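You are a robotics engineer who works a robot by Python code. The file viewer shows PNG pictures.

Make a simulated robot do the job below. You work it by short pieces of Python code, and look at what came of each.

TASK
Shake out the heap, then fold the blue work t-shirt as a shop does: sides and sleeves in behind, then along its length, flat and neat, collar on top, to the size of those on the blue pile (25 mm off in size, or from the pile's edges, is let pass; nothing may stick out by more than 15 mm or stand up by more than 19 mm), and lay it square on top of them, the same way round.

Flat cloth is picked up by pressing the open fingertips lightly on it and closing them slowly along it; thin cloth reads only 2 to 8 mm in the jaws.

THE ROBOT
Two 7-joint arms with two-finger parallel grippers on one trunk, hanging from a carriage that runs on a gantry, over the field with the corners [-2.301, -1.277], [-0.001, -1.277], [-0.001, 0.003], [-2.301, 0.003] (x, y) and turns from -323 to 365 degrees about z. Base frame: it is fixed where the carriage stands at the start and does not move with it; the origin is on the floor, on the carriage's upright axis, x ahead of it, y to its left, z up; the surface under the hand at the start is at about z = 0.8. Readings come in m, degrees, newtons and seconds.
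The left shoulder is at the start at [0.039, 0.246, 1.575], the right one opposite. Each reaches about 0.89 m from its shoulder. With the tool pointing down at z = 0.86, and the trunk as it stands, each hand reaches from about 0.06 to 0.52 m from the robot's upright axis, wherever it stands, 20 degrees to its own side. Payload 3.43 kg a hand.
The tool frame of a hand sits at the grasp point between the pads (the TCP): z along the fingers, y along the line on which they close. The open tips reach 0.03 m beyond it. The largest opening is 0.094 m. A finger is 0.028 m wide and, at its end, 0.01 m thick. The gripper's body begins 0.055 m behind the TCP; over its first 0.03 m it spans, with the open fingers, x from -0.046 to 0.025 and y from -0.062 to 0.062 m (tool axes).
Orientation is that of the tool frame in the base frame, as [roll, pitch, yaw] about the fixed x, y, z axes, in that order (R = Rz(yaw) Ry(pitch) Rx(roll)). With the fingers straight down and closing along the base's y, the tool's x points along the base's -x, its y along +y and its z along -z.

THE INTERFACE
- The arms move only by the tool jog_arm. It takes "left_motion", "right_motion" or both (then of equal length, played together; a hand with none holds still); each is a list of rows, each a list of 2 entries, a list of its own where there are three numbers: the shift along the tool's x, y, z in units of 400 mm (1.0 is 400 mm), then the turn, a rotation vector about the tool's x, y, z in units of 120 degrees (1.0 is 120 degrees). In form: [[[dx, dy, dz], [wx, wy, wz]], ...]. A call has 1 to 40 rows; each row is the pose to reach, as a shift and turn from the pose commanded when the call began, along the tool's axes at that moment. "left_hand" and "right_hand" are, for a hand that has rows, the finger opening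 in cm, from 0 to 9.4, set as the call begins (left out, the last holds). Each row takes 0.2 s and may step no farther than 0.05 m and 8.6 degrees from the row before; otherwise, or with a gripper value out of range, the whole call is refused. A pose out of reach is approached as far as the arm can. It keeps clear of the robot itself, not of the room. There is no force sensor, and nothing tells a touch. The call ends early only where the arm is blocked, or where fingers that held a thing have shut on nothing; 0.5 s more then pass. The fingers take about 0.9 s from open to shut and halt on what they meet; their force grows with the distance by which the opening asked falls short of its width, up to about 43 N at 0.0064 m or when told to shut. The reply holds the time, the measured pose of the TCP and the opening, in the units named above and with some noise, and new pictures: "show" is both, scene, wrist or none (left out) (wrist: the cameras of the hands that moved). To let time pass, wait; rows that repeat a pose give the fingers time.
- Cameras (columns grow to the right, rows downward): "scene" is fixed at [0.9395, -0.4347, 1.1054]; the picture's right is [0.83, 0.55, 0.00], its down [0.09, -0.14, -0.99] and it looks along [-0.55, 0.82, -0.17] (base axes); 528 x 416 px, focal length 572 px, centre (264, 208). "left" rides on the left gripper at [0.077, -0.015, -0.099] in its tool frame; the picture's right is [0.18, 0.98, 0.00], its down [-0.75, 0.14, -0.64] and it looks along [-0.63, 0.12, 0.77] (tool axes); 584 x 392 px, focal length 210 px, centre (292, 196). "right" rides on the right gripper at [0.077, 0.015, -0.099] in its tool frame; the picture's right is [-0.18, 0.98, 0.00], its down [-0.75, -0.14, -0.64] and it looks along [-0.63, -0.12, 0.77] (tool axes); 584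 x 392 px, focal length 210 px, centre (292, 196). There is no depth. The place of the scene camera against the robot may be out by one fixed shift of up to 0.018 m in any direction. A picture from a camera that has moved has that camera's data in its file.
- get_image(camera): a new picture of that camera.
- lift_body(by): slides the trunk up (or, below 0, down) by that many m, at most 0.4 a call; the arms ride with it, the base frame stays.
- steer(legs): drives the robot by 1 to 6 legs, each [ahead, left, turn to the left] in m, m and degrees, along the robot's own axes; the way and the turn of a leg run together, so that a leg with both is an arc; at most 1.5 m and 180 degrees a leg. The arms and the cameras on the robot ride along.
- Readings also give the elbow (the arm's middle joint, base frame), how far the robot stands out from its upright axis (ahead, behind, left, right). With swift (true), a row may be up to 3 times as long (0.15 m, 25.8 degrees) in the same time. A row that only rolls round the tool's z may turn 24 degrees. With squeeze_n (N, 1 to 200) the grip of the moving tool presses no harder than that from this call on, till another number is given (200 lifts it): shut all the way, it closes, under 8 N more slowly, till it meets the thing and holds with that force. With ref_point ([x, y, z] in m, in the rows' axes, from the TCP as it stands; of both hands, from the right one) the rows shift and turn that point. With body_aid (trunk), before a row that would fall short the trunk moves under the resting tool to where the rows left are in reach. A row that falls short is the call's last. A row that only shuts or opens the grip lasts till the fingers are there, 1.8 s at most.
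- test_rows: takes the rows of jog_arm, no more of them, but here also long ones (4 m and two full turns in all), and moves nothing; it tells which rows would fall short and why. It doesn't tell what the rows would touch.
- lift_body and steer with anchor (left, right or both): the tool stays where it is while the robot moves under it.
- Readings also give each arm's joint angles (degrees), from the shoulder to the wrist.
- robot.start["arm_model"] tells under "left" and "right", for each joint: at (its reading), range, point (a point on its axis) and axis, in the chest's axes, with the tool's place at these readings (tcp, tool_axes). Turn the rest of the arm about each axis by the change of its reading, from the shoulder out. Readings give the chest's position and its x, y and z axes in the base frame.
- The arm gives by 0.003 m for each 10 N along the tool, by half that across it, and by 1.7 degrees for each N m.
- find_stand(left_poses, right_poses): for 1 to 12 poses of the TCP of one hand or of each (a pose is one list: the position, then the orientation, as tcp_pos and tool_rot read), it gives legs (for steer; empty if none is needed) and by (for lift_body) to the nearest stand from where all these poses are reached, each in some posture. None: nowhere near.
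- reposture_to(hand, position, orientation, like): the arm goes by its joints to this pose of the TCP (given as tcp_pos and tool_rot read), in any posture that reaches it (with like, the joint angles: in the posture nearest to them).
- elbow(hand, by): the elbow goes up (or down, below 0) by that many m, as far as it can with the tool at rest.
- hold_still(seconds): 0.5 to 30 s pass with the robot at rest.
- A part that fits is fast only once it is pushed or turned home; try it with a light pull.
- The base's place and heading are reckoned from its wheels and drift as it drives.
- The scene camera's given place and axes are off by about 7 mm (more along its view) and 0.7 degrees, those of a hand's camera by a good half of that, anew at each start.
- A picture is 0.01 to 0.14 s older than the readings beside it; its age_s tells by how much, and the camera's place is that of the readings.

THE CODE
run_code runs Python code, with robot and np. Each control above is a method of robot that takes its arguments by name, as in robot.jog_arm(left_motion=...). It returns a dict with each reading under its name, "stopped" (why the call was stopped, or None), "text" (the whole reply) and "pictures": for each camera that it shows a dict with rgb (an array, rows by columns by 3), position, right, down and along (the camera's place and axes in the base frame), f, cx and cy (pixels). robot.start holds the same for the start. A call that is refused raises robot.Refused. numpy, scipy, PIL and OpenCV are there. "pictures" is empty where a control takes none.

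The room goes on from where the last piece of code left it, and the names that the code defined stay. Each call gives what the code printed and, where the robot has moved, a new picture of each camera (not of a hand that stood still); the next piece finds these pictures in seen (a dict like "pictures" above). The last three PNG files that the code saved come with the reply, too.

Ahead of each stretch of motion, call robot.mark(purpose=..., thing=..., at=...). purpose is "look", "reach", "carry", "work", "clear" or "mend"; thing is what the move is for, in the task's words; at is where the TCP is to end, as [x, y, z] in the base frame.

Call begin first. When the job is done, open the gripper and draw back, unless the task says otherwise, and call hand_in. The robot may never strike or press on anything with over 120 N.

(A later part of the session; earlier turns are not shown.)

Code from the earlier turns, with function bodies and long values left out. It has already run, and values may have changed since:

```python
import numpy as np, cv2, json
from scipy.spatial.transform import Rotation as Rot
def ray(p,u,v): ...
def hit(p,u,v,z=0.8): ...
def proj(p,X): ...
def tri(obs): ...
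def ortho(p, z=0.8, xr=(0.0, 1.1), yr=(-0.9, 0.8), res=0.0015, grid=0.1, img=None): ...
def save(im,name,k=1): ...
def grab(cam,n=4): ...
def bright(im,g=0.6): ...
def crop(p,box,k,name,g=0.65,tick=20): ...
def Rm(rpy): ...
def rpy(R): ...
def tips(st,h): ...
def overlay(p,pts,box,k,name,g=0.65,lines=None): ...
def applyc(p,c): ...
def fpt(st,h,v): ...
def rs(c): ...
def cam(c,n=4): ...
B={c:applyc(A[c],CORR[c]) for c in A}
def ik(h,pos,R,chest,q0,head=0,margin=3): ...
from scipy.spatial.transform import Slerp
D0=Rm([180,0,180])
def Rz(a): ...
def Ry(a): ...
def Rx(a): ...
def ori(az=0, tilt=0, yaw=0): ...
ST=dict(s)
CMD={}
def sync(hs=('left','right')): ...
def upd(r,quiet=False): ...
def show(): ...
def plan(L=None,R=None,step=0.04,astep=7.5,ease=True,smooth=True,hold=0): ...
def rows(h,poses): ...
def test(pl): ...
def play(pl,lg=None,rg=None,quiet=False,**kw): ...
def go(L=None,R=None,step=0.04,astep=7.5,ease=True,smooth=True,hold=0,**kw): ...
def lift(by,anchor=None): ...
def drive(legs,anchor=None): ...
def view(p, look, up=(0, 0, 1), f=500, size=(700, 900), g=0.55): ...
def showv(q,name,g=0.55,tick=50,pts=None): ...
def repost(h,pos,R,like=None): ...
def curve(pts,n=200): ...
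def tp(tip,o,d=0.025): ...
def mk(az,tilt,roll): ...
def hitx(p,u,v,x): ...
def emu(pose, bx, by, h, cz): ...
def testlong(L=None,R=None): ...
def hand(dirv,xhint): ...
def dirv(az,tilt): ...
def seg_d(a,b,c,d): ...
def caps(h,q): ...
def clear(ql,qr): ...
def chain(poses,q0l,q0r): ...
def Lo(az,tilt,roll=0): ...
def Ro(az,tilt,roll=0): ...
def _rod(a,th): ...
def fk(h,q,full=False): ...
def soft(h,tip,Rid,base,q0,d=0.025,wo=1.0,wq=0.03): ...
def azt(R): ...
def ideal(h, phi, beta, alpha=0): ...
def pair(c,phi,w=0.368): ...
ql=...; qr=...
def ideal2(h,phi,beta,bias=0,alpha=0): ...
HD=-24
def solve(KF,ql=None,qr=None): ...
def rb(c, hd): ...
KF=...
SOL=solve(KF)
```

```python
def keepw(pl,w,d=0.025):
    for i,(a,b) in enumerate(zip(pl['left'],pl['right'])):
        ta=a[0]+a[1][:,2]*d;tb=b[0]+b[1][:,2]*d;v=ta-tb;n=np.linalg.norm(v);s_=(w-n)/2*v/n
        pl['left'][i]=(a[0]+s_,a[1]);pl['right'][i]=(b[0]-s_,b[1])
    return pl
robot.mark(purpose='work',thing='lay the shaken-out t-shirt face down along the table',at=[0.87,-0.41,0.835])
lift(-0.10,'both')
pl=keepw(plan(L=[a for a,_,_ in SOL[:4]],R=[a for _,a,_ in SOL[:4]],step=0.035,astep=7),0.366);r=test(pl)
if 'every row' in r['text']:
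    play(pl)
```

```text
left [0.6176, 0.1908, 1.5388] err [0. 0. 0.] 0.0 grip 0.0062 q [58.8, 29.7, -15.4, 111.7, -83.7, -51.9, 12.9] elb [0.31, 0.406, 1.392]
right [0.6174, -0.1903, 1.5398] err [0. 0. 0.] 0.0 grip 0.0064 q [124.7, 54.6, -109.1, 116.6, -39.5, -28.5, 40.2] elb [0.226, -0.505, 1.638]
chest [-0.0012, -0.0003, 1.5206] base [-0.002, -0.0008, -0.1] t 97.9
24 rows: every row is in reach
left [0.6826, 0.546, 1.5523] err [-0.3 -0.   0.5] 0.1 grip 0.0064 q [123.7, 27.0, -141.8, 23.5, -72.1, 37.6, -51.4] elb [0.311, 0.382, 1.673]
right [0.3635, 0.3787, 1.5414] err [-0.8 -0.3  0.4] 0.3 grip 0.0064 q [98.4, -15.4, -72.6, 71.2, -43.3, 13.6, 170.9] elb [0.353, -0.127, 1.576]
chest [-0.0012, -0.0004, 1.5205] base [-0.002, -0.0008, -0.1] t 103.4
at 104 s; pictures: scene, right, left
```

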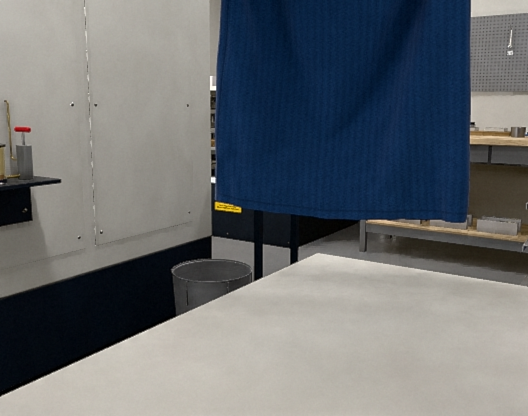

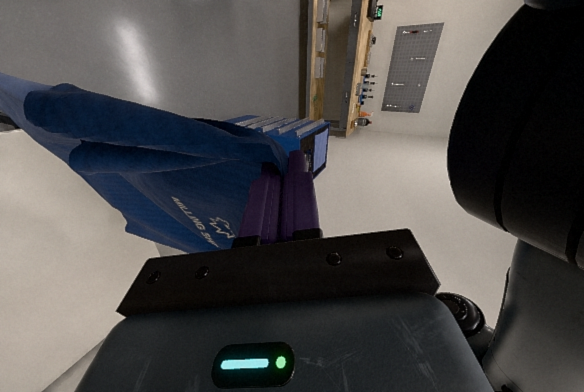

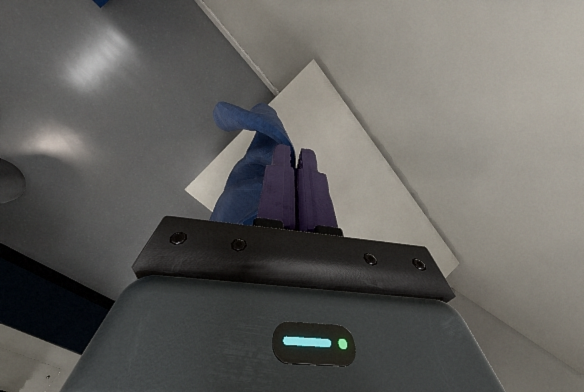

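```python
drive([[0,0,HD]]);lift(-0.09)
C18={c:cam(c,2) for c in('left','right','scene')}
def tipof(h,d=0.025): return CMD[h][0]+CMD[h][1][:,2]*d
print(tipof('left'),tipof('right'))
def hity(p,u,v,y):
    d=ray(p,u,v);return p['position']+d*(y-p['position'][1])/d[1]
va=view(C18['left'],[0.9,0.22,1.0],up=(1,0,0),f=400,size=(600,700));vb=view(C18['right'],[0.5,0.22,1.2],f=400,size=(600,700))
showv(dict(va,rgb=np.hstack([va['rgb'],vb['rgb']])),'a.png')
```

```text
left [0.8463, 0.2172, 1.5524] err [0. 0. 0.] 0.0 grip 0.0064 q [123.8, 27.0, -141.7, 23.6, -72.2, 37.5, -51.4] elb [0.441, 0.221, 1.673]
right [0.4871, 0.1951, 1.5409] err [0. 0. 0.] 0.0 grip 0.0064 q [98.3, -15.4, -72.6, 71.3, -43.2, 13.6, 170.8] elb [0.269, -0.262, 1.576]
chest [-0.0012, -0.0002, 1.5205] base [0.002, 0.001, -24.3] t 108.6
left [0.8463, 0.217, 1.4625] err [0. 0. 0.] 0.0 grip 0.0064 q [124.0, 27.1, -141.9, 23.9, -72.1, 37.5, -51.2] elb [0.44, 0.221, 1.583]
right [0.4873, 0.195, 1.4512] err [0. 0. 0.] 0.0 grip 0.0064 q [98.4, -15.4, -72.6, 71.3, -43.2, 13.7, 171.0] elb [0.269, -0.262, 1.486]
chest [-0.0011, -0.0003, 1.4302] base [0.002, 0.0009, -24.3] t 110.5
[0.8583891  0.21587535 1.44064619] [0.49237168 0.21685212 1.44016537]
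at 112 s; pictures: scene, right, left, a.png
```

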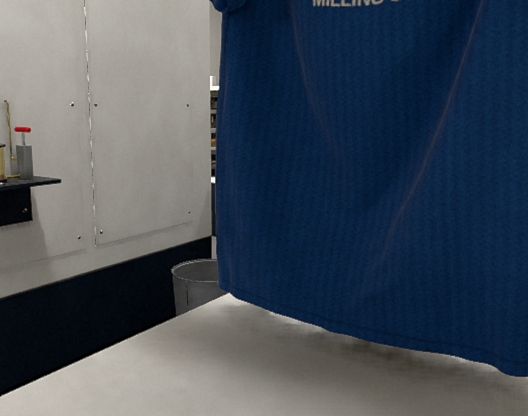

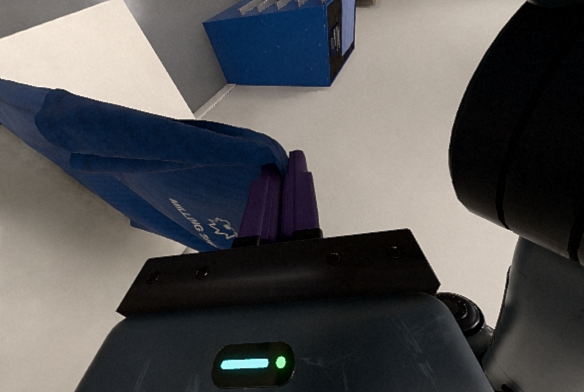

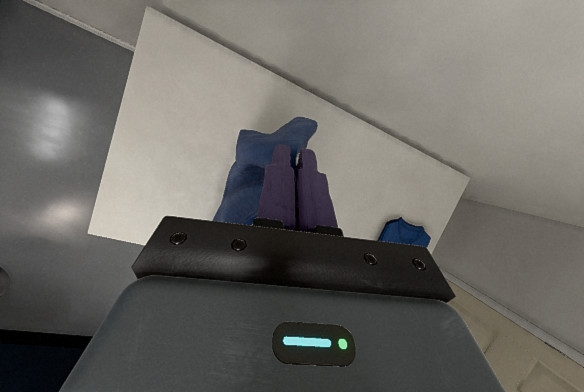

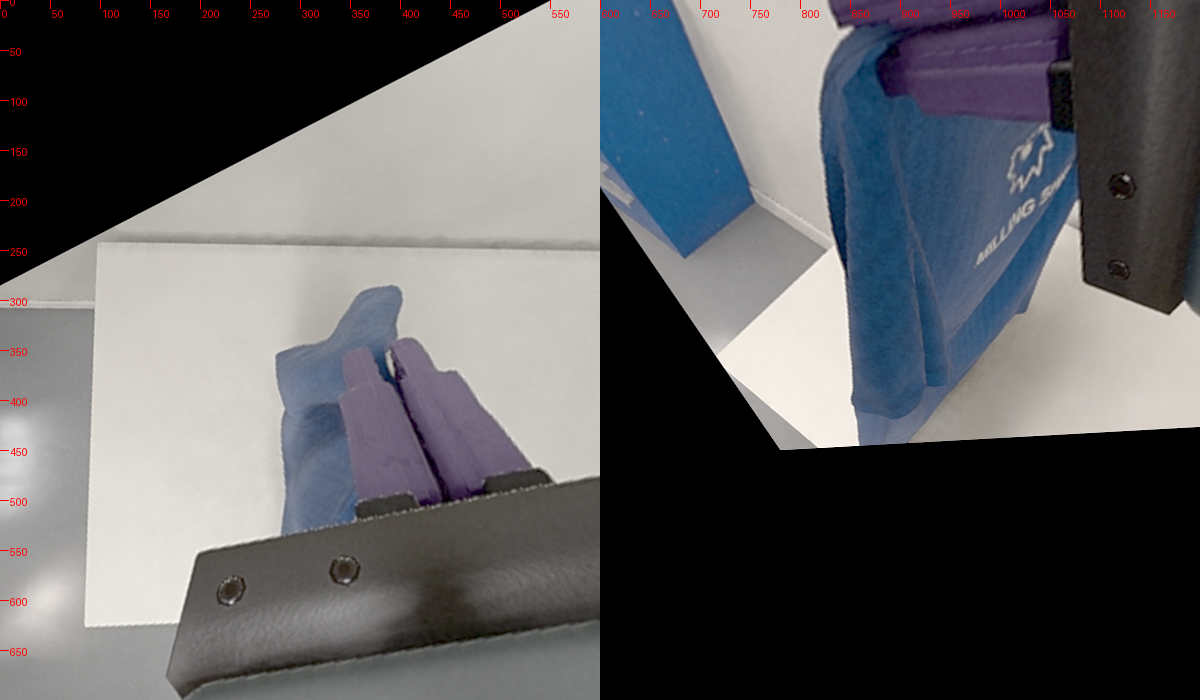

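```python
pl=keepw(plan(L=[SOL[4][0]],R=[SOL[4][1]],step=0.035,astep=7),0.366);r=test(pl)
if 'every row' in r['text']:
    play(pl);lift(-0.12)
    C19={c:cam(c,2) for c in('left','right','scene')}
    vb=view(C19['right'],[0.5,0.12,1.0],f=500,size=(700,700));showv(vb,'a.png')
    crop(C19['scene'],(120,0,528,416),2.5,'b.png',g=0.5)
```

```text
6 rows: every row is in reach
left [0.854, 0.1036, 1.3436] err [0.2 1.  0.5] 0.2 grip 0.0062 q [110.3, 19.0, -139.1, 21.0, -65.6, 41.3, -38.8] elb [0.461, 0.161, 1.522]
right [0.4923, 0.0812, 1.3365] err [-0.1 -0.8 -0.3] 0.1 grip 0.0064 q [90.3, -5.2, -73.7, 78.5, -59.5, 9.7, 167.1] elb [0.264, -0.324, 1.441]
chest [-0.0012, -0.0002, 1.4308] base [0.002, 0.0009, -24.3] t 117.9
left [0.854, 0.103, 1.2242] err [0. 0. 0.] 0.0 grip 0.0062 q [110.1, 18.8, -138.8, 20.5, -65.9, 41.2, -39.2] elb [0.461, 0.16, 1.401]
right [0.4925, 0.0821, 1.2175] err [0. 0. 0.] 0.0 grip 0.0064 q [90.3, -5.4, -73.6, 78.4, -59.6, 9.6, 167.1] elb [0.264, -0.323, 1.321]
chest [-0.0009, -0.0002, 1.3106] base [0.002, 0.0009, -24.3] t 120.2
at 122 s; pictures: scene, right, left, a.png, b.png
```

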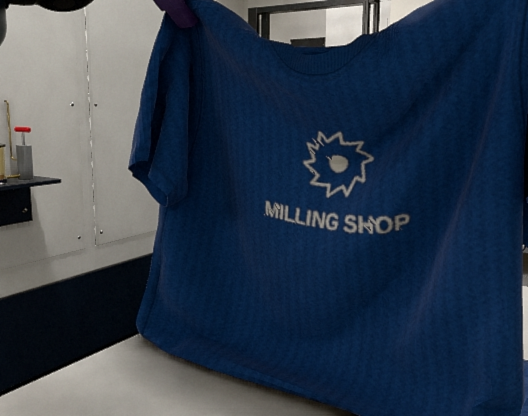

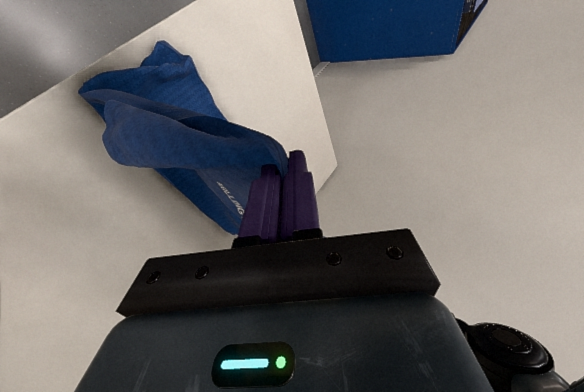

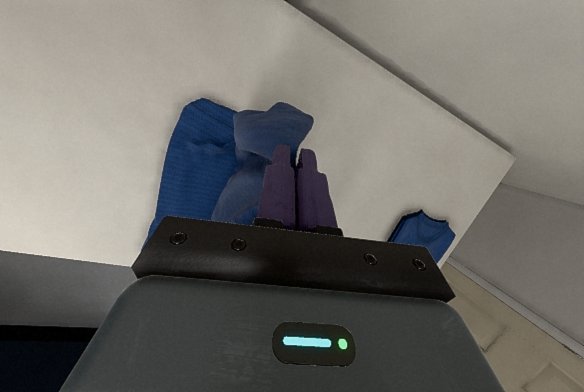

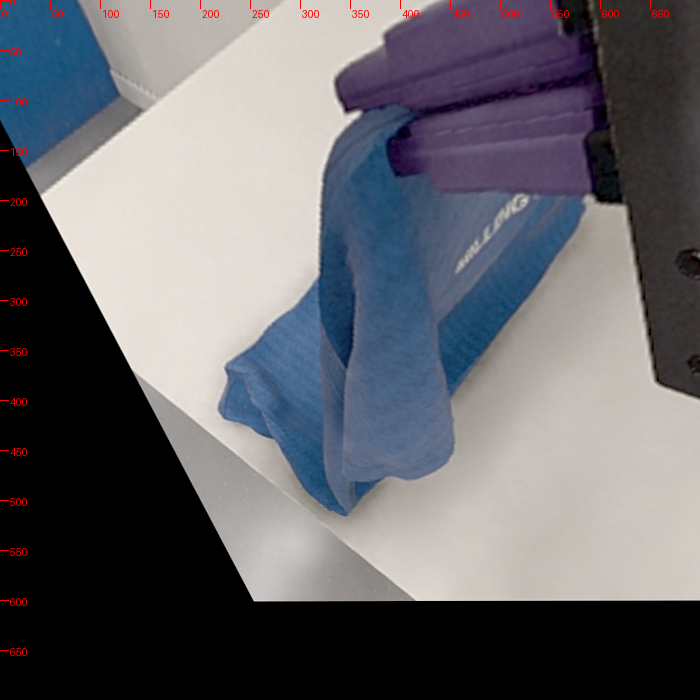

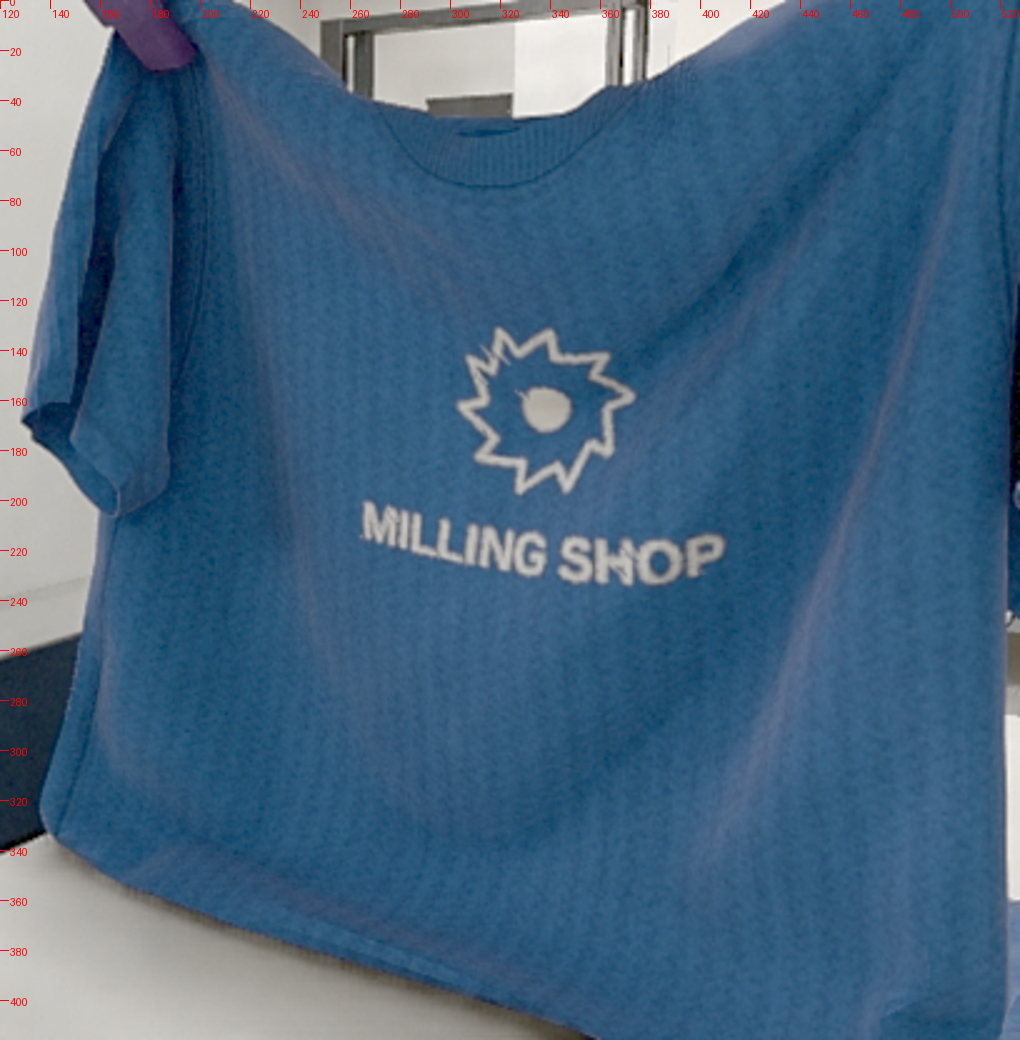

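```python
def wleg(dx,dy,turn=0):
    v=Rz(-ST['robot x, y, heading'][2])@np.array([dx,dy,0]);return [float(v[0]),float(v[1]),turn]
drive([wleg(-0.005,-0.21)]);lift(-0.19);drive([wleg(0,-0.17)])
print(tipof('left'),tipof('right'))
C20={c:cam(c,2) for c in('left','right','scene')}
save(ortho(C20['left'],xr=(0.3,1.15),yr=(-0.9,0.45),res=0.0012,img=bright(C20['left']['rgb'])),'a.png')
save(ortho(C20['right'],xr=(0.3,1.15),yr=(-0.9,0.45),res=0.0012,img=bright(C20['right']['rgb'])),'b.png')
```

```text
left [0.848, -0.1012, 1.2234] err [0. 0. 0.] 0.0 grip 0.0062 q [110.1, 18.8, -139.1, 20.4, -65.7, 41.5, -39.0] elb [0.455, -0.046, 1.401]
right [0.4863, -0.1241, 1.2168] err [0. 0. 0.] 0.0 grip 0.0064 q [90.3, -5.3, -73.6, 78.4, -59.6, 9.6, 167.1] elb [0.26, -0.53, 1.321]
chest [-0.0068, -0.2084, 1.3105] base [-0.0032, -0.2087, -24.1] t 127.0
left [0.8481, -0.1011, 1.0342] err [0. 0. 0.] 0.0 grip 0.0062 q [110.2, 18.8, -139.0, 20.5, -65.9, 41.4, -39.1] elb [0.455, -0.046, 1.211]
right [0.4869, -0.1239, 1.0277] err [0. 0. 0.] 0.0 grip 0.0064 q [90.5, -5.3, -73.8, 78.4, -59.4, 9.8, 167.3] elb [0.26, -0.53, 1.132]
chest [-0.0064, -0.2086, 1.1201] base [-0.0031, -0.2092, -24.1] t 130.2
left [0.8494, -0.2684, 1.0336] err [0. 0. 0.] 0.0 grip 0.0062 q [110.1, 18.7, -139.5, 20.4, -65.6, 41.9, -38.8] elb [0.456, -0.214, 1.21]
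right [0.4875, -0.2914, 1.0272] err [0. 0. 0.] 0.0 grip 0.0064 q [90.5, -5.3, -73.8, 78.4, -59.4, 9.8, 167.3] elb [0.262, -0.697, 1.132]
chest [-0.0053, -0.3763, 1.12] base [-0.0045, -0.3768, -24.0] t 132.2
[ 0.85866761 -0.27101699  1.01052918] [ 0.49199458 -0.27337324  1.01047173]
at 134 s; pictures: scene, right, left, a.png, b.png
```

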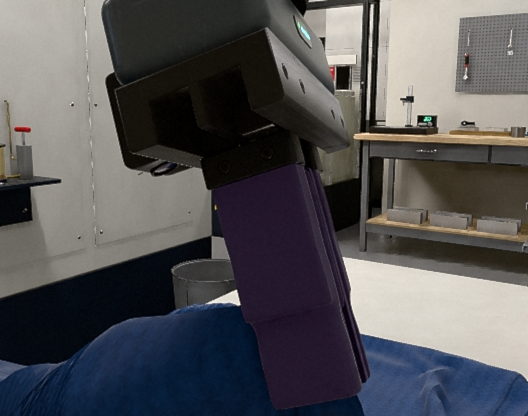

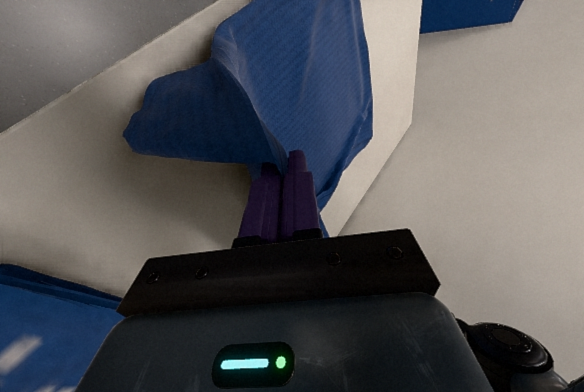

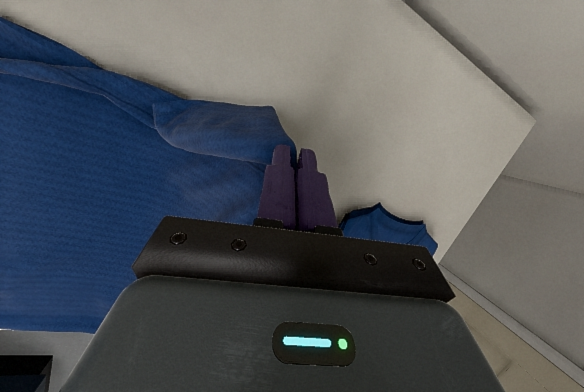

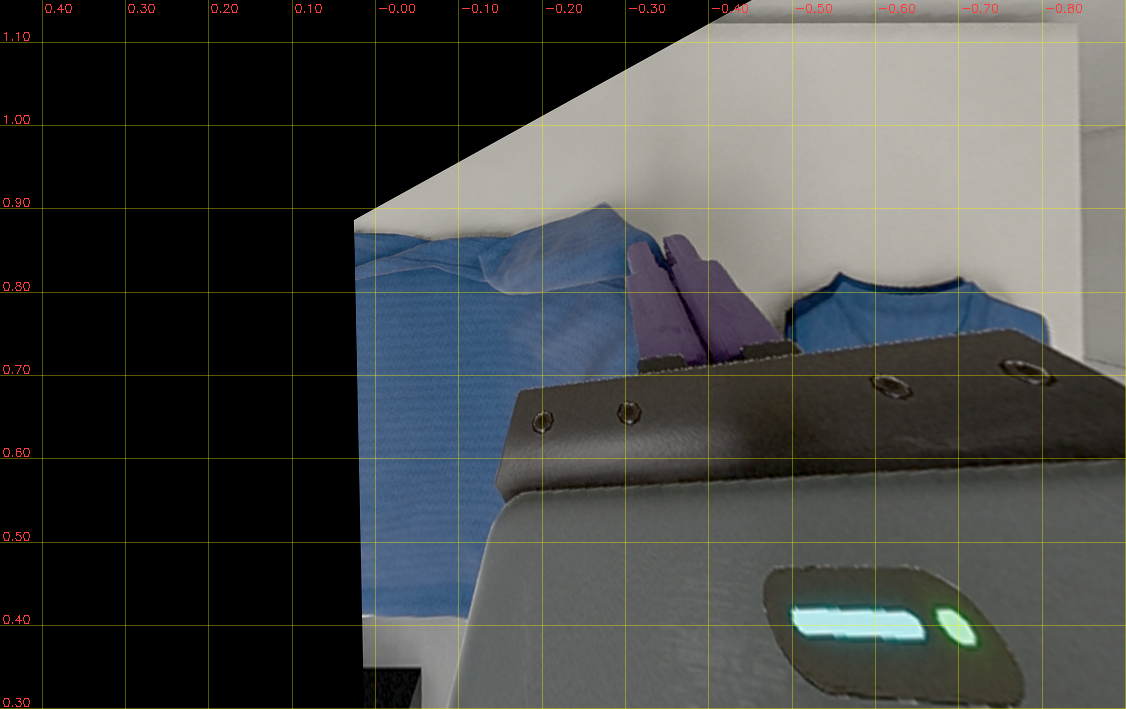

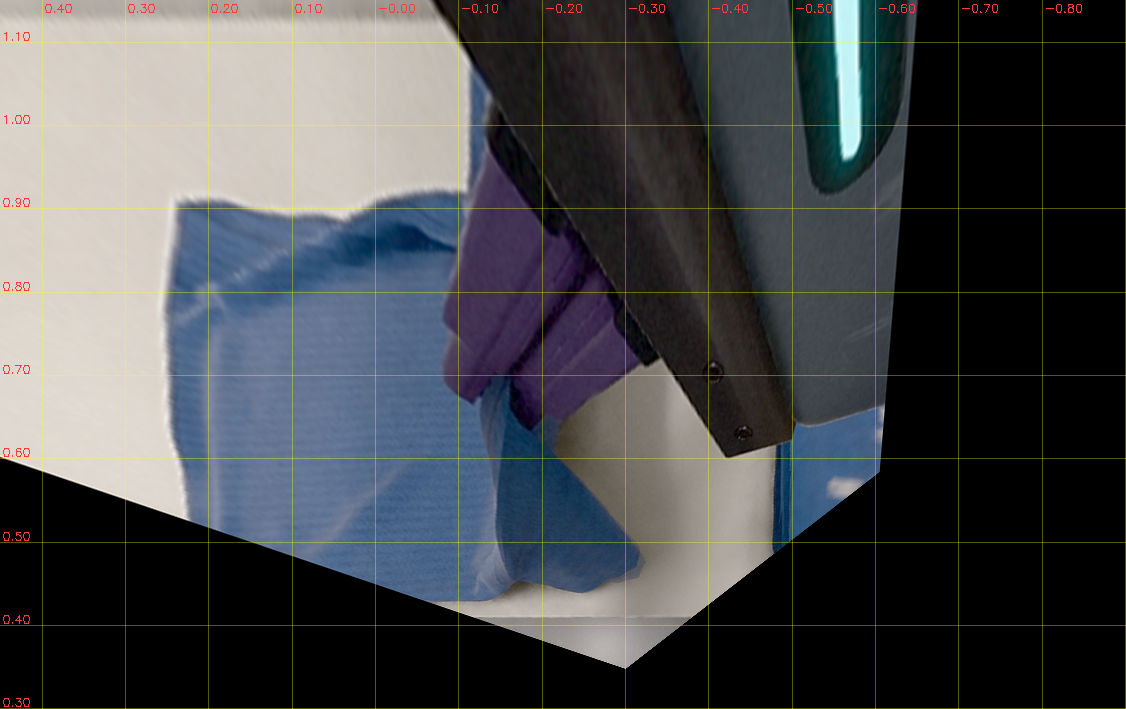

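```python
oL0=CMD['left'][1];oR0=CMD['right'][1];oL1=SOL[5][0][1];oR1=SOL[5][1][1]
def sl(a,b,t): return Slerp([0,1],Rot.from_matrix([a,b]))(t).as_matrix()
Lk=[tp([0.83,-0.295,0.995],sl(oL0,oL1,.1)),tp([0.825,-0.335,0.93],sl(oL0,oL1,.4)),tp([0.86,-0.38,0.865],sl(oL0,oL1,.8)),tp([0.883,-0.412,0.822],oL1)]
Rk=[tp([0.445,-0.295,1.00],sl(oR0,oR1,.1)),tp([0.438,-0.335,0.93],sl(oR0,oR1,.4)),tp([0.475,-0.38,0.865],sl(oR0,oR1,.8)),tp([0.497,-0.412,0.822],oR1)]
pl=keepw(plan(L=Lk,R=Rk,step=0.025,astep=6),0.385);r=test(pl)
if 'every row' in r['text']:
    play(pl)
    C21={c:cam(c,2) for c in('left','right','scene')}
```

```text
13 rows: left hand would fall short: row 13 (row 13: joint 3 at its end (1 is at the shoulder); short by 0.012 m and 1.0 degrees; the last pose is in reach with the trunk moved by -0.15 m; with body_aid the robot looks for a place from which the rows are in reach)
at 134 s; pictures: scene
```

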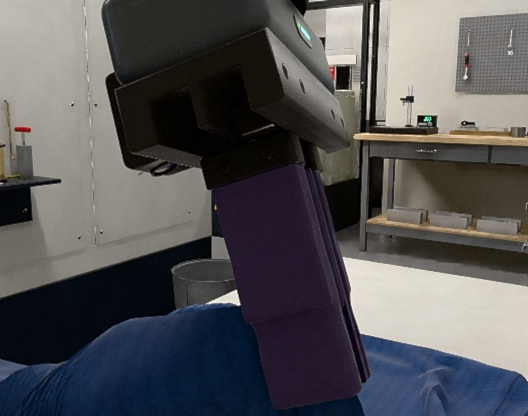

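```python
for tl in(36,40):
    oL1=mk(-8,tl,168)
    Lk=[tp([0.83,-0.295,0.995],sl(oL0,oL1,.1)),tp([0.825,-0.335,0.93],sl(oL0,oL1,.4)),tp([0.857,-0.38,0.865],sl(oL0,oL1,.8)),tp([0.880,-0.412,0.822],oL1)]
    Rk[-1]=tp([0.495,-0.412,0.822],oR1)
    pl=keepw(plan(L=Lk,R=Rk,step=0.025,astep=6),0.385);r=test(pl)
    if 'every row' in r['text']:
        play(pl);break
C21={c:cam(c,2) for c in('left','right','scene')}
```

```text
13 rows: every row is in reach
left [0.8652, -0.4087, 0.8422] err [-0.2  1.3 -0. ] 0.2 grip 0.0062 q [90.8, 13.5, -121.2, 27.8, -45.6, 4.9, -36.0] elb [0.46, -0.255, 1.106]
right [0.493, -0.4218, 0.8451] err [-0.2  0.7  0.5] 0.2 grip 0.0064 q [86.8, -1.2, -90.5, 72.1, -67.0, 9.8, 149.2] elb [0.255, -0.719, 1.099]
chest [-0.0052, -0.376, 1.1181] base [-0.0044, -0.3772, -23.9] t 137.1
at 137 s; pictures: scene, right, left
```

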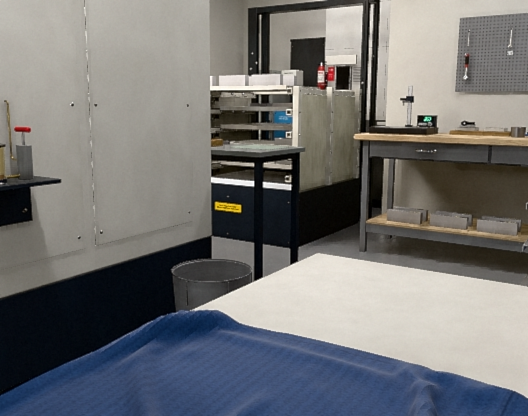

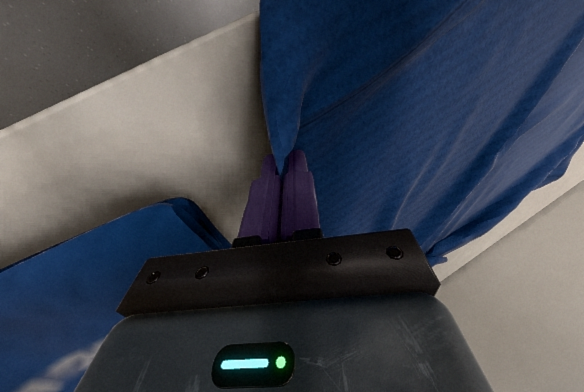

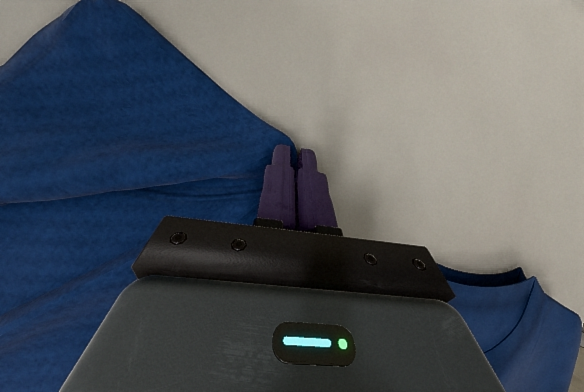

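```python
robot.mark(purpose='clear',thing='t-shirt laid face down',at=[0.86,-0.41,1.19])
pl={h:[CMD[h]]*4+[(CMD[h][0]+np.array([0,0,dz]),CMD[h][1]) for dz in(0.015,0.04)] for h in('left','right')}
play(pl,lg=3.5,rg=3.5);lift(0.31)
C22={c:cam(c,4) for c in('left','right','scene')}
save(ortho(C22['left'],z=0.805,xr=(0.25,1.15),yr=(-0.9,0.45),res=0.0012,img=bright(C22['left']['rgb'])),'a.png')
save(ortho(C22['right'],z=0.805,xr=(0.25,1.15),yr=(-0.9,0.45),res=0.0012,img=bright(C22['right']['rgb'])),'b.png')
```

```text
left [0.8649, -0.4092, 0.8821] err [-0.5  0.8 -0.1] 0.2 grip 0.0352 q [94.8, 14.8, -120.5, 30.7, -48.8, 4.9, -36.1] elb [0.462, -0.248, 1.133]
right [0.4929, -0.4217, 0.8853] err [-0.3  0.8  0.7] 0.3 grip 0.0352 q [90.4, -1.0, -88.8, 73.2, -69.3, 12.1, 151.3] elb [0.255, -0.721, 1.124]
chest [-0.0054, -0.3761, 1.1204] base [-0.0045, -0.3772, -24.0] t 144.0
left [0.8652, -0.4089, 1.1913] err [0. 0. 0.] 0.0 grip 0.0352 q [95.0, 14.7, -121.1, 30.9, -48.7, 5.2, -35.7] elb [0.461, -0.248, 1.442]
right [0.4933, -0.4218, 1.194] err [0. 0. 0.] 0.0 grip 0.0352 q [90.3, -1.0, -88.6, 73.1, -69.5, 12.1, 151.1] elb [0.256, -0.72, 1.432]
chest [-0.0054, -0.3761, 1.4291] base [-0.0045, -0.3772, -23.9] t 148.5
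at 149 s; pictures: scene, right, left, a.png, b.png
```

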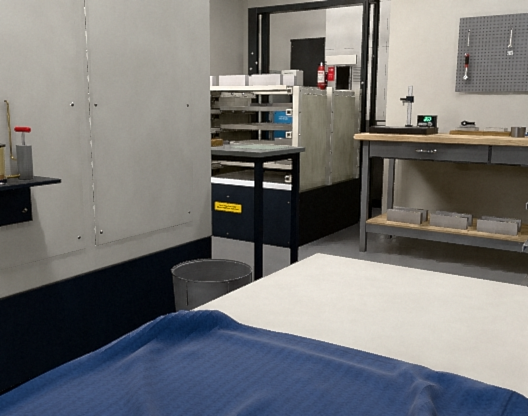

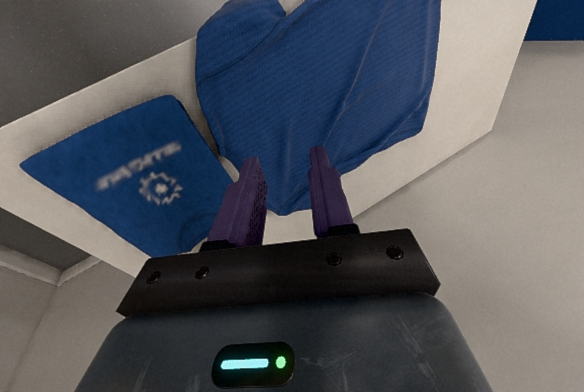

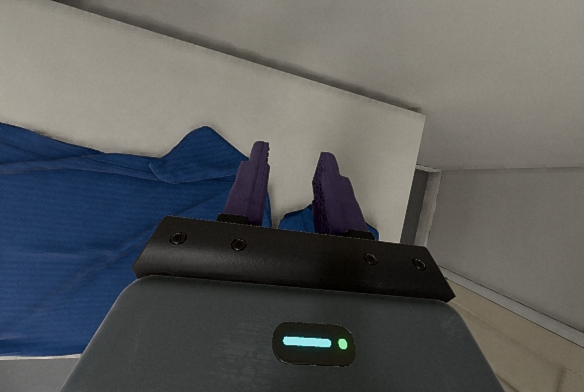

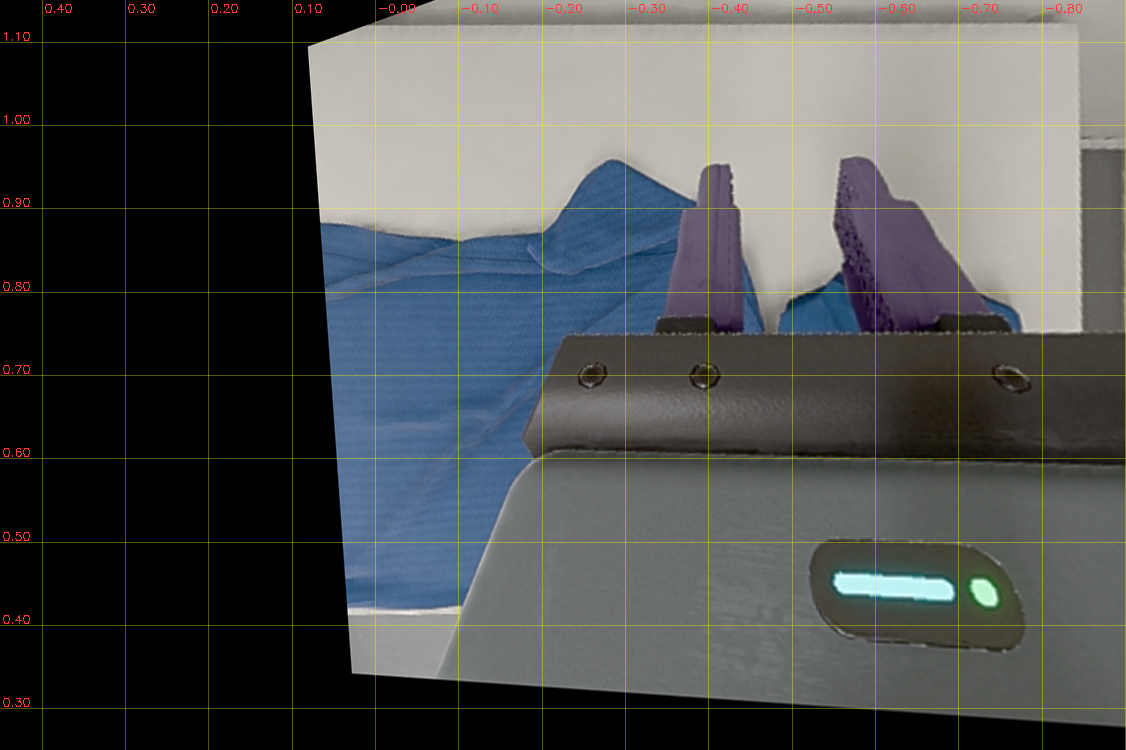

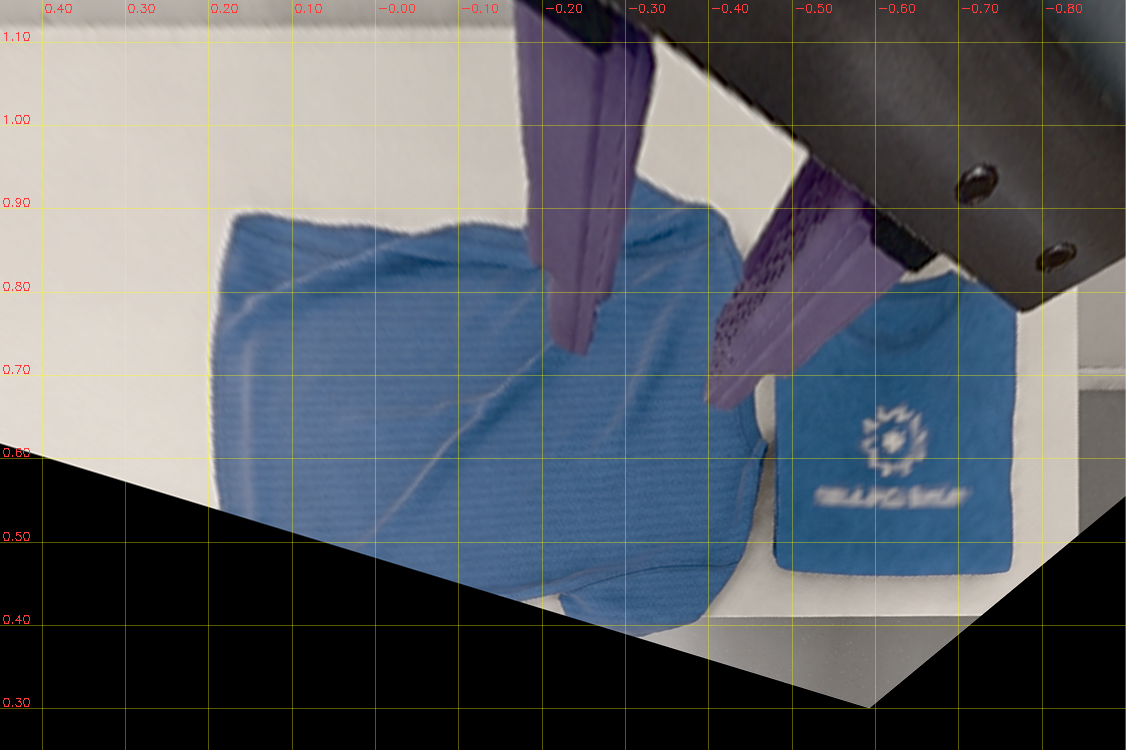

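```python
print('logo',tri([(B['right'],34,192),(C22['right'],161,188)]))
robot.mark(purpose='reach',thing='near side of the t-shirt: hem corner and sleeve',at=[0.42,0.17,0.84])
def arc_leg(dx,dy,turn):
    # leg whose way runs along the robot's own turning axes
    v=Rz(-ST['robot x, y, heading'][2]-turn/2)@np.array([dx,dy,0]);k=1 if abs(turn)<1e-6 else np.radians(turn/2)/np.sin(np.radians(turn/2))
    return [float(v[0]*k),float(v[1]*k),float(turn)]
b=ST['robot x, y, heading']
print(arc_leg(-0.02-b[0],-0.05-b[1],-b[2]))
ch=np.array([-0.005,-0.05,1.43])
for h,pos,o in(('left',[0.42,0.16,1.02],ori(0,5,0)),('right',[0.36,-0.30,1.0],ori(0,15,0))):
    print(ik(h,pos,o,ch,np.array([0,0,0,100,0,-90,0.])))
```

```text
logo (array([ 0.61091008, -0.61345649,  0.82357364]), [array([0.1, 0.1]), array([-0.1, -0.1])])
[-0.08351766672681774, 0.319208983721882, 23.9]
(array([  -0.56437994,    0.62318462,   -5.96581354,  114.62288916,
          0.12223305, -109.02816274,    5.88506711]), np.float64(0.0005807847201671604), np.float64(0.00015846936558022826))
(array([-1.82900114e+01, -6.29629120e-01,  9.43578267e-01,  1.26800884e+02,
       -9.44780044e-02, -9.35151108e+01, -1.04272528e+00]), np.float64(0.0007773513858876014), np.float64(0.0001394578127279311))
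at 149 s; pictures: none, as the robot has not moved
```

```python
b=ST['robot x, y, heading']
drive([wleg(-0.004-b[0],-0.05-b[1]),[0,0,-b[2]]])
C23={c:cam(c,3) for c in('left','right')}
save(ortho(C23['right'],z=0.805,xr=(0.25,1.15),yr=(-0.9,0.45),res=0.0012,img=bright(C23['right']['rgb'])),'b.png')
save(ortho(C23['left'],z=0.805,xr=(0.25,1.15),yr=(-0.9,0.45),res=0.0012,img=bright(C23['left']['rgb'])),'a.png')
```

```text
left [0.8008, 0.2879, 1.1921] err [0. 0. 0.] 0.0 grip 0.0352 q [95.0, 14.9, -121.0, 31.1, -48.6, 5.2, -35.7] elb [0.367, 0.267, 1.443]
right [0.4676, 0.1218, 1.1944] err [0. 0. 0.] 0.0 grip 0.0352 q [90.4, -1.1, -88.6, 73.0, -69.6, 12.1, 151.1] elb [0.376, -0.249, 1.432]
chest [-0.0048, -0.0439, 1.4292] base [-0.0045, -0.042, 0.7] t 151.8
at 152 s; pictures: scene, right, left, b.png, a.png
```

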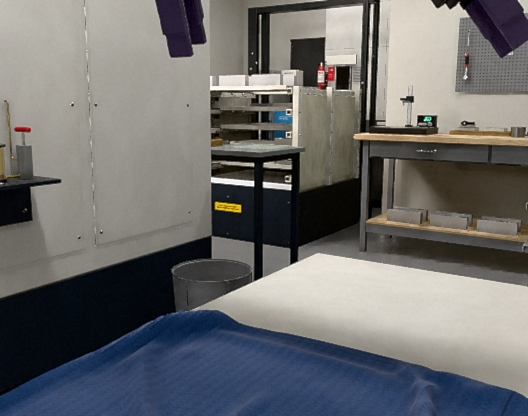

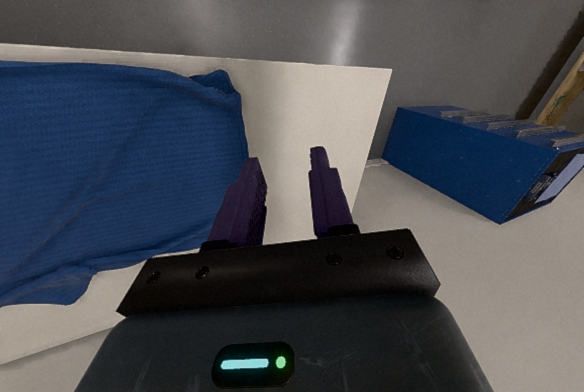

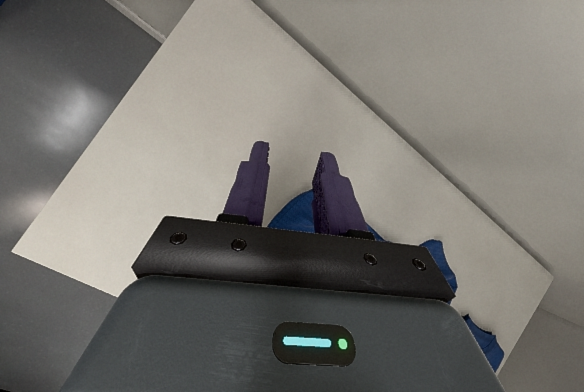

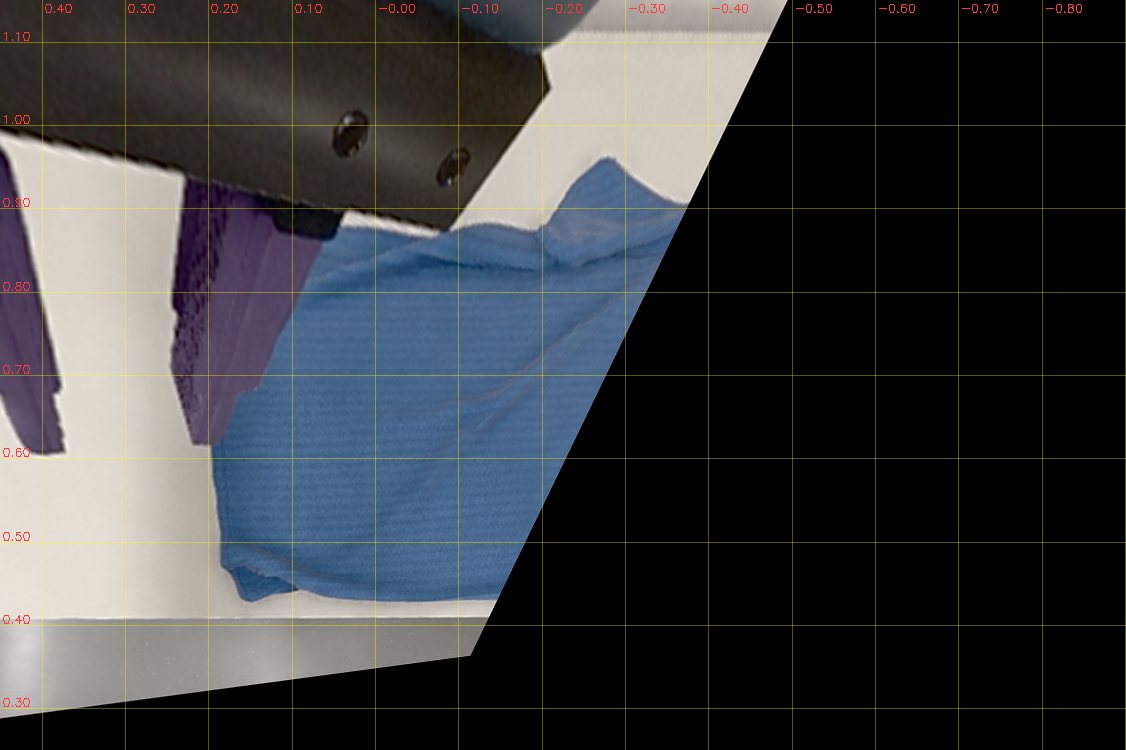

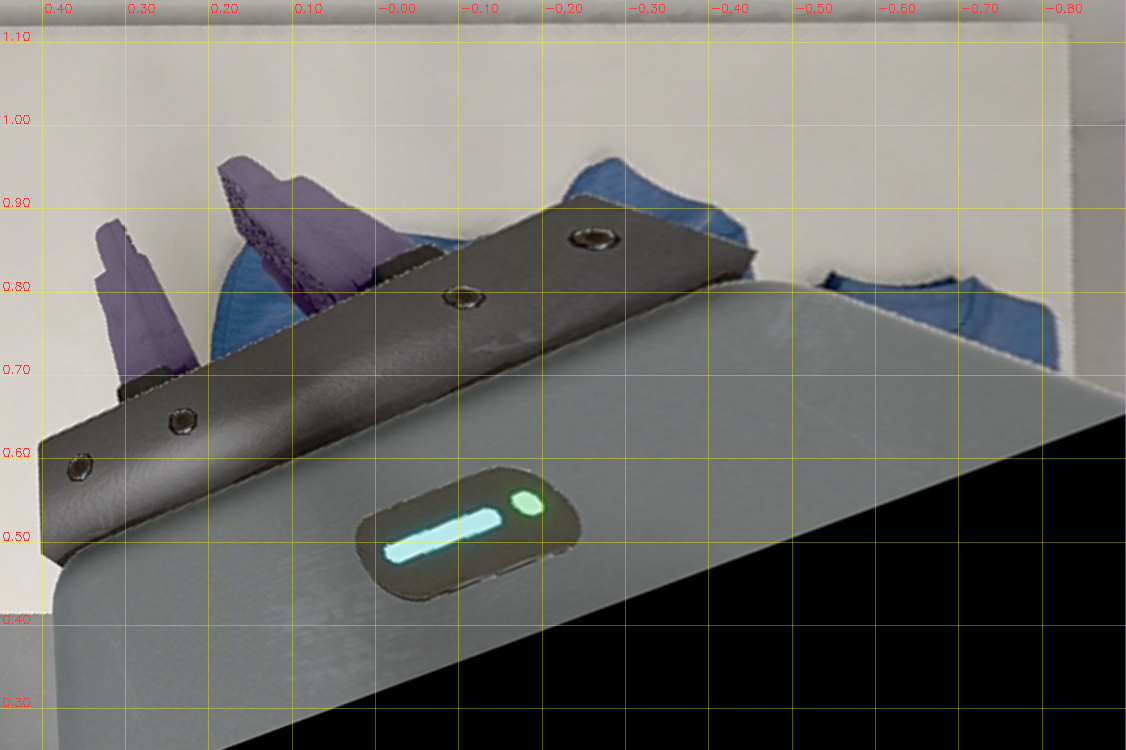

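```python
ch=np.array(ST['chest position']);hd=ST['robot x, y, heading'][2]
pos=[0.33,-0.31,0.94];o=ori(0,25,0);q,e,ea=ik('right',pos,o,ch,np.array([-15,0,0,110,0,-70,0.]),hd);print(q.round(0),e,ea)
repost('right',pos,o,q)
pos=[0.44,0.17,0.96];o=ori(0,0,-90);q,e,ea=ik('left',pos,o,ch,np.array([0,0,0,105,0,-100,-90.]),hd);print(q.round(0),e,ea)
repost('left',pos,o,q)
C24={c:cam(c,4) for c in('left','right','scene')}
V24=view(C24['right'],[0.41,-0.30,0.79],f=700,size=(1000,700));showv(V24,'a.png')
save(ortho(C24['left'],z=0.805,xr=(0.35,0.7),yr=(-0.15,0.3),res=0.0005,grid=0.05,img=bright(C24['left']['rgb'],0.5)),'b.png')
```

```text
[-31.  -6.   9. 124. -10. -68.  -1.] 0.0010866344549528356 0.0007097809410328359
left [0.8007, 0.2877, 1.1922] err [-0.1 -0.2  0.1] 0.1 grip 0.0352 q [95.0, 14.7, -121.1, 30.8, -48.7, 5.3, -35.7] elb [0.367, 0.266, 1.443]
right [0.3299, -0.3099, 0.9398] err [0. 0. 0.] 0.0 grip 0.0352 q [-30.7, -5.9, 8.7, 124.4, -9.7, -68.3, 0.0] elb [-0.108, -0.261, 1.124]
chest [-0.0048, -0.0444, 1.4295] base [-0.0045, -0.0421, 0.7] t 156.8
[   3.   -0.   -5.  101.    1. -104.  -86.] 0.00018802901357332317 0.0001223253003679171
left [0.4403, 0.1695, 0.9601] err [0. 0. 0.] 0.0 grip 0.0352 q [3.3, -0.9, -4.3, 100.8, -1.7, -104.0, -84.5] elb [0.083, 0.195, 1.092]
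right [0.3305, -0.3097, 0.9399] err [0.6 0.2 0.1] 0.1 grip 0.0352 q [-30.7, -6.0, 8.6, 124.4, -9.6, -68.4, -0.2] elb [-0.108, -0.261, 1.123]
chest [-0.0045, -0.0445, 1.4289] base [-0.0045, -0.0421, 0.7] t 162.0
at 162 s; pictures: scene, right, left, a.png, b.png
```

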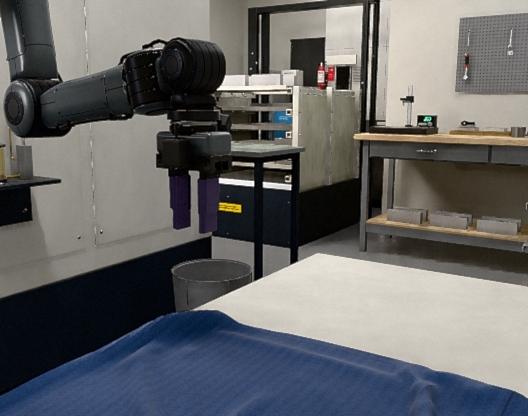

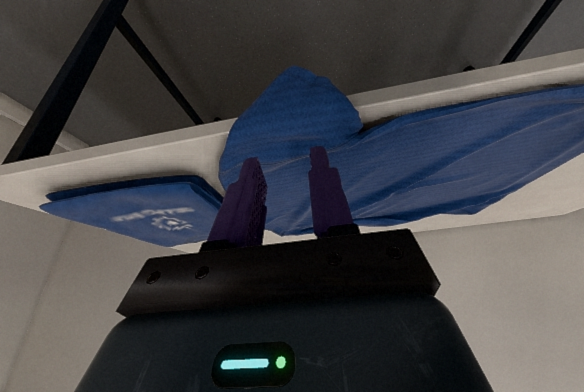

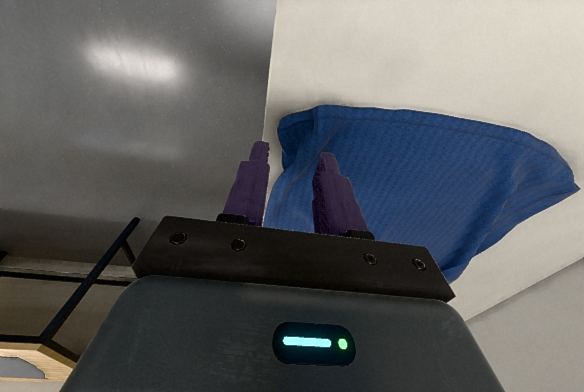

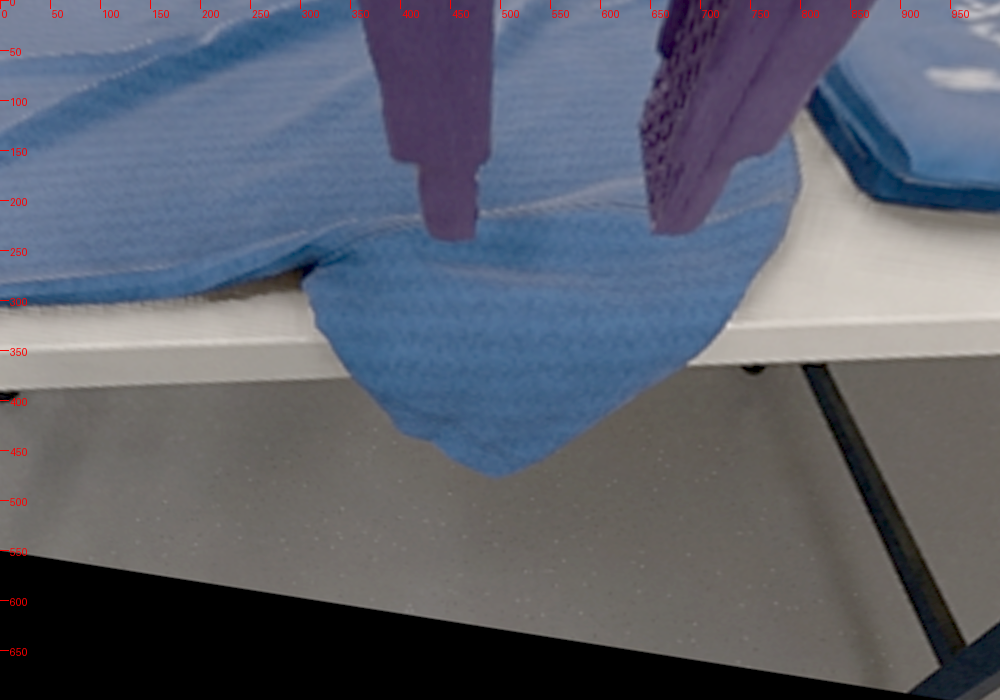

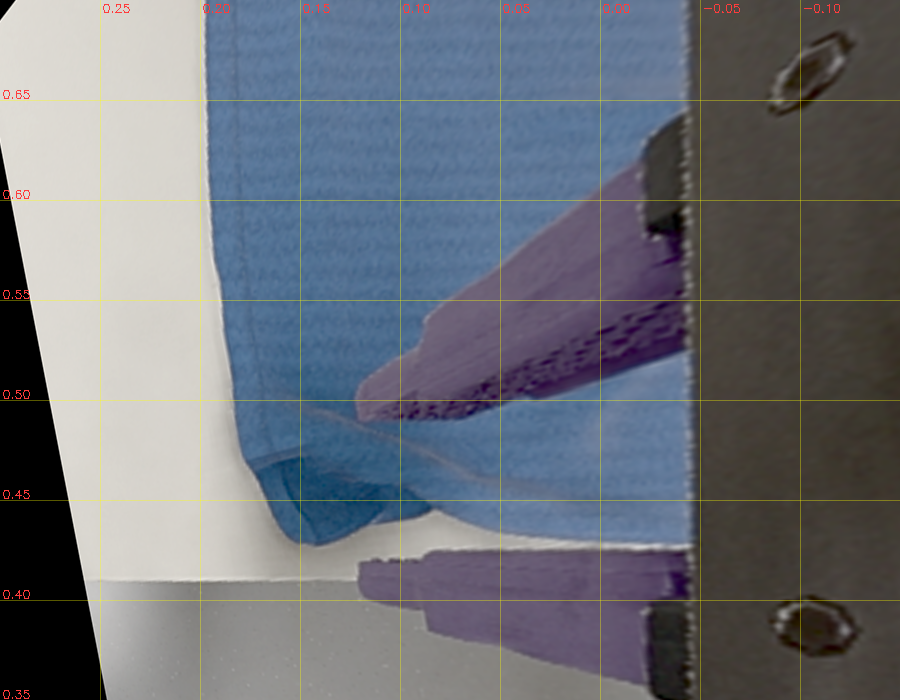

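```python
d=ray(V24,497,476)
print([(V24['position']+d*t).round(3) for t in(0.26,0.28,0.30,0.32)])
pl=plan(L=[([0.44,0.155,0.92],ori(0,0,-90)),([0.44,0.135,0.875],ori(0,0,-90))],R=[([0.30,-0.31,0.84],mk(0,60,-45)),([0.305,-0.305,0.745],mk(0,100,-90))],step=0.03,astep=7.5);r=test(pl)
if 'every row' in r['text']:
    play(pl,lg=3.6,rg=5.5)
    C25={c:cam(c,4) for c in('left','right')}
    V25=view(C25['right'],[0.39,-0.305,0.76],f=600,size=(900,700));showv(V25,'a.png',g=0.45)
    V25l=view(C25['left'],[0.45,0.13,0.81],f=900,size=(900,700));showv(V25l,'b.png',g=0.45)
```

```text
[array([ 0.358, -0.297,  0.778]), array([ 0.369, -0.297,  0.761]), array([ 0.38 , -0.297,  0.744]), array([ 0.391, -0.298,  0.728])]
17 rows: right hand would fall short: row 17 (row 17: the arm is stretched; short by 0.008 m and 5.0 degrees; the last pose is in reach with the trunk moved by -0.1 m; with body_aid the robot looks for a place from which the rows are in reach)
at 162 s; pictures: scene
```

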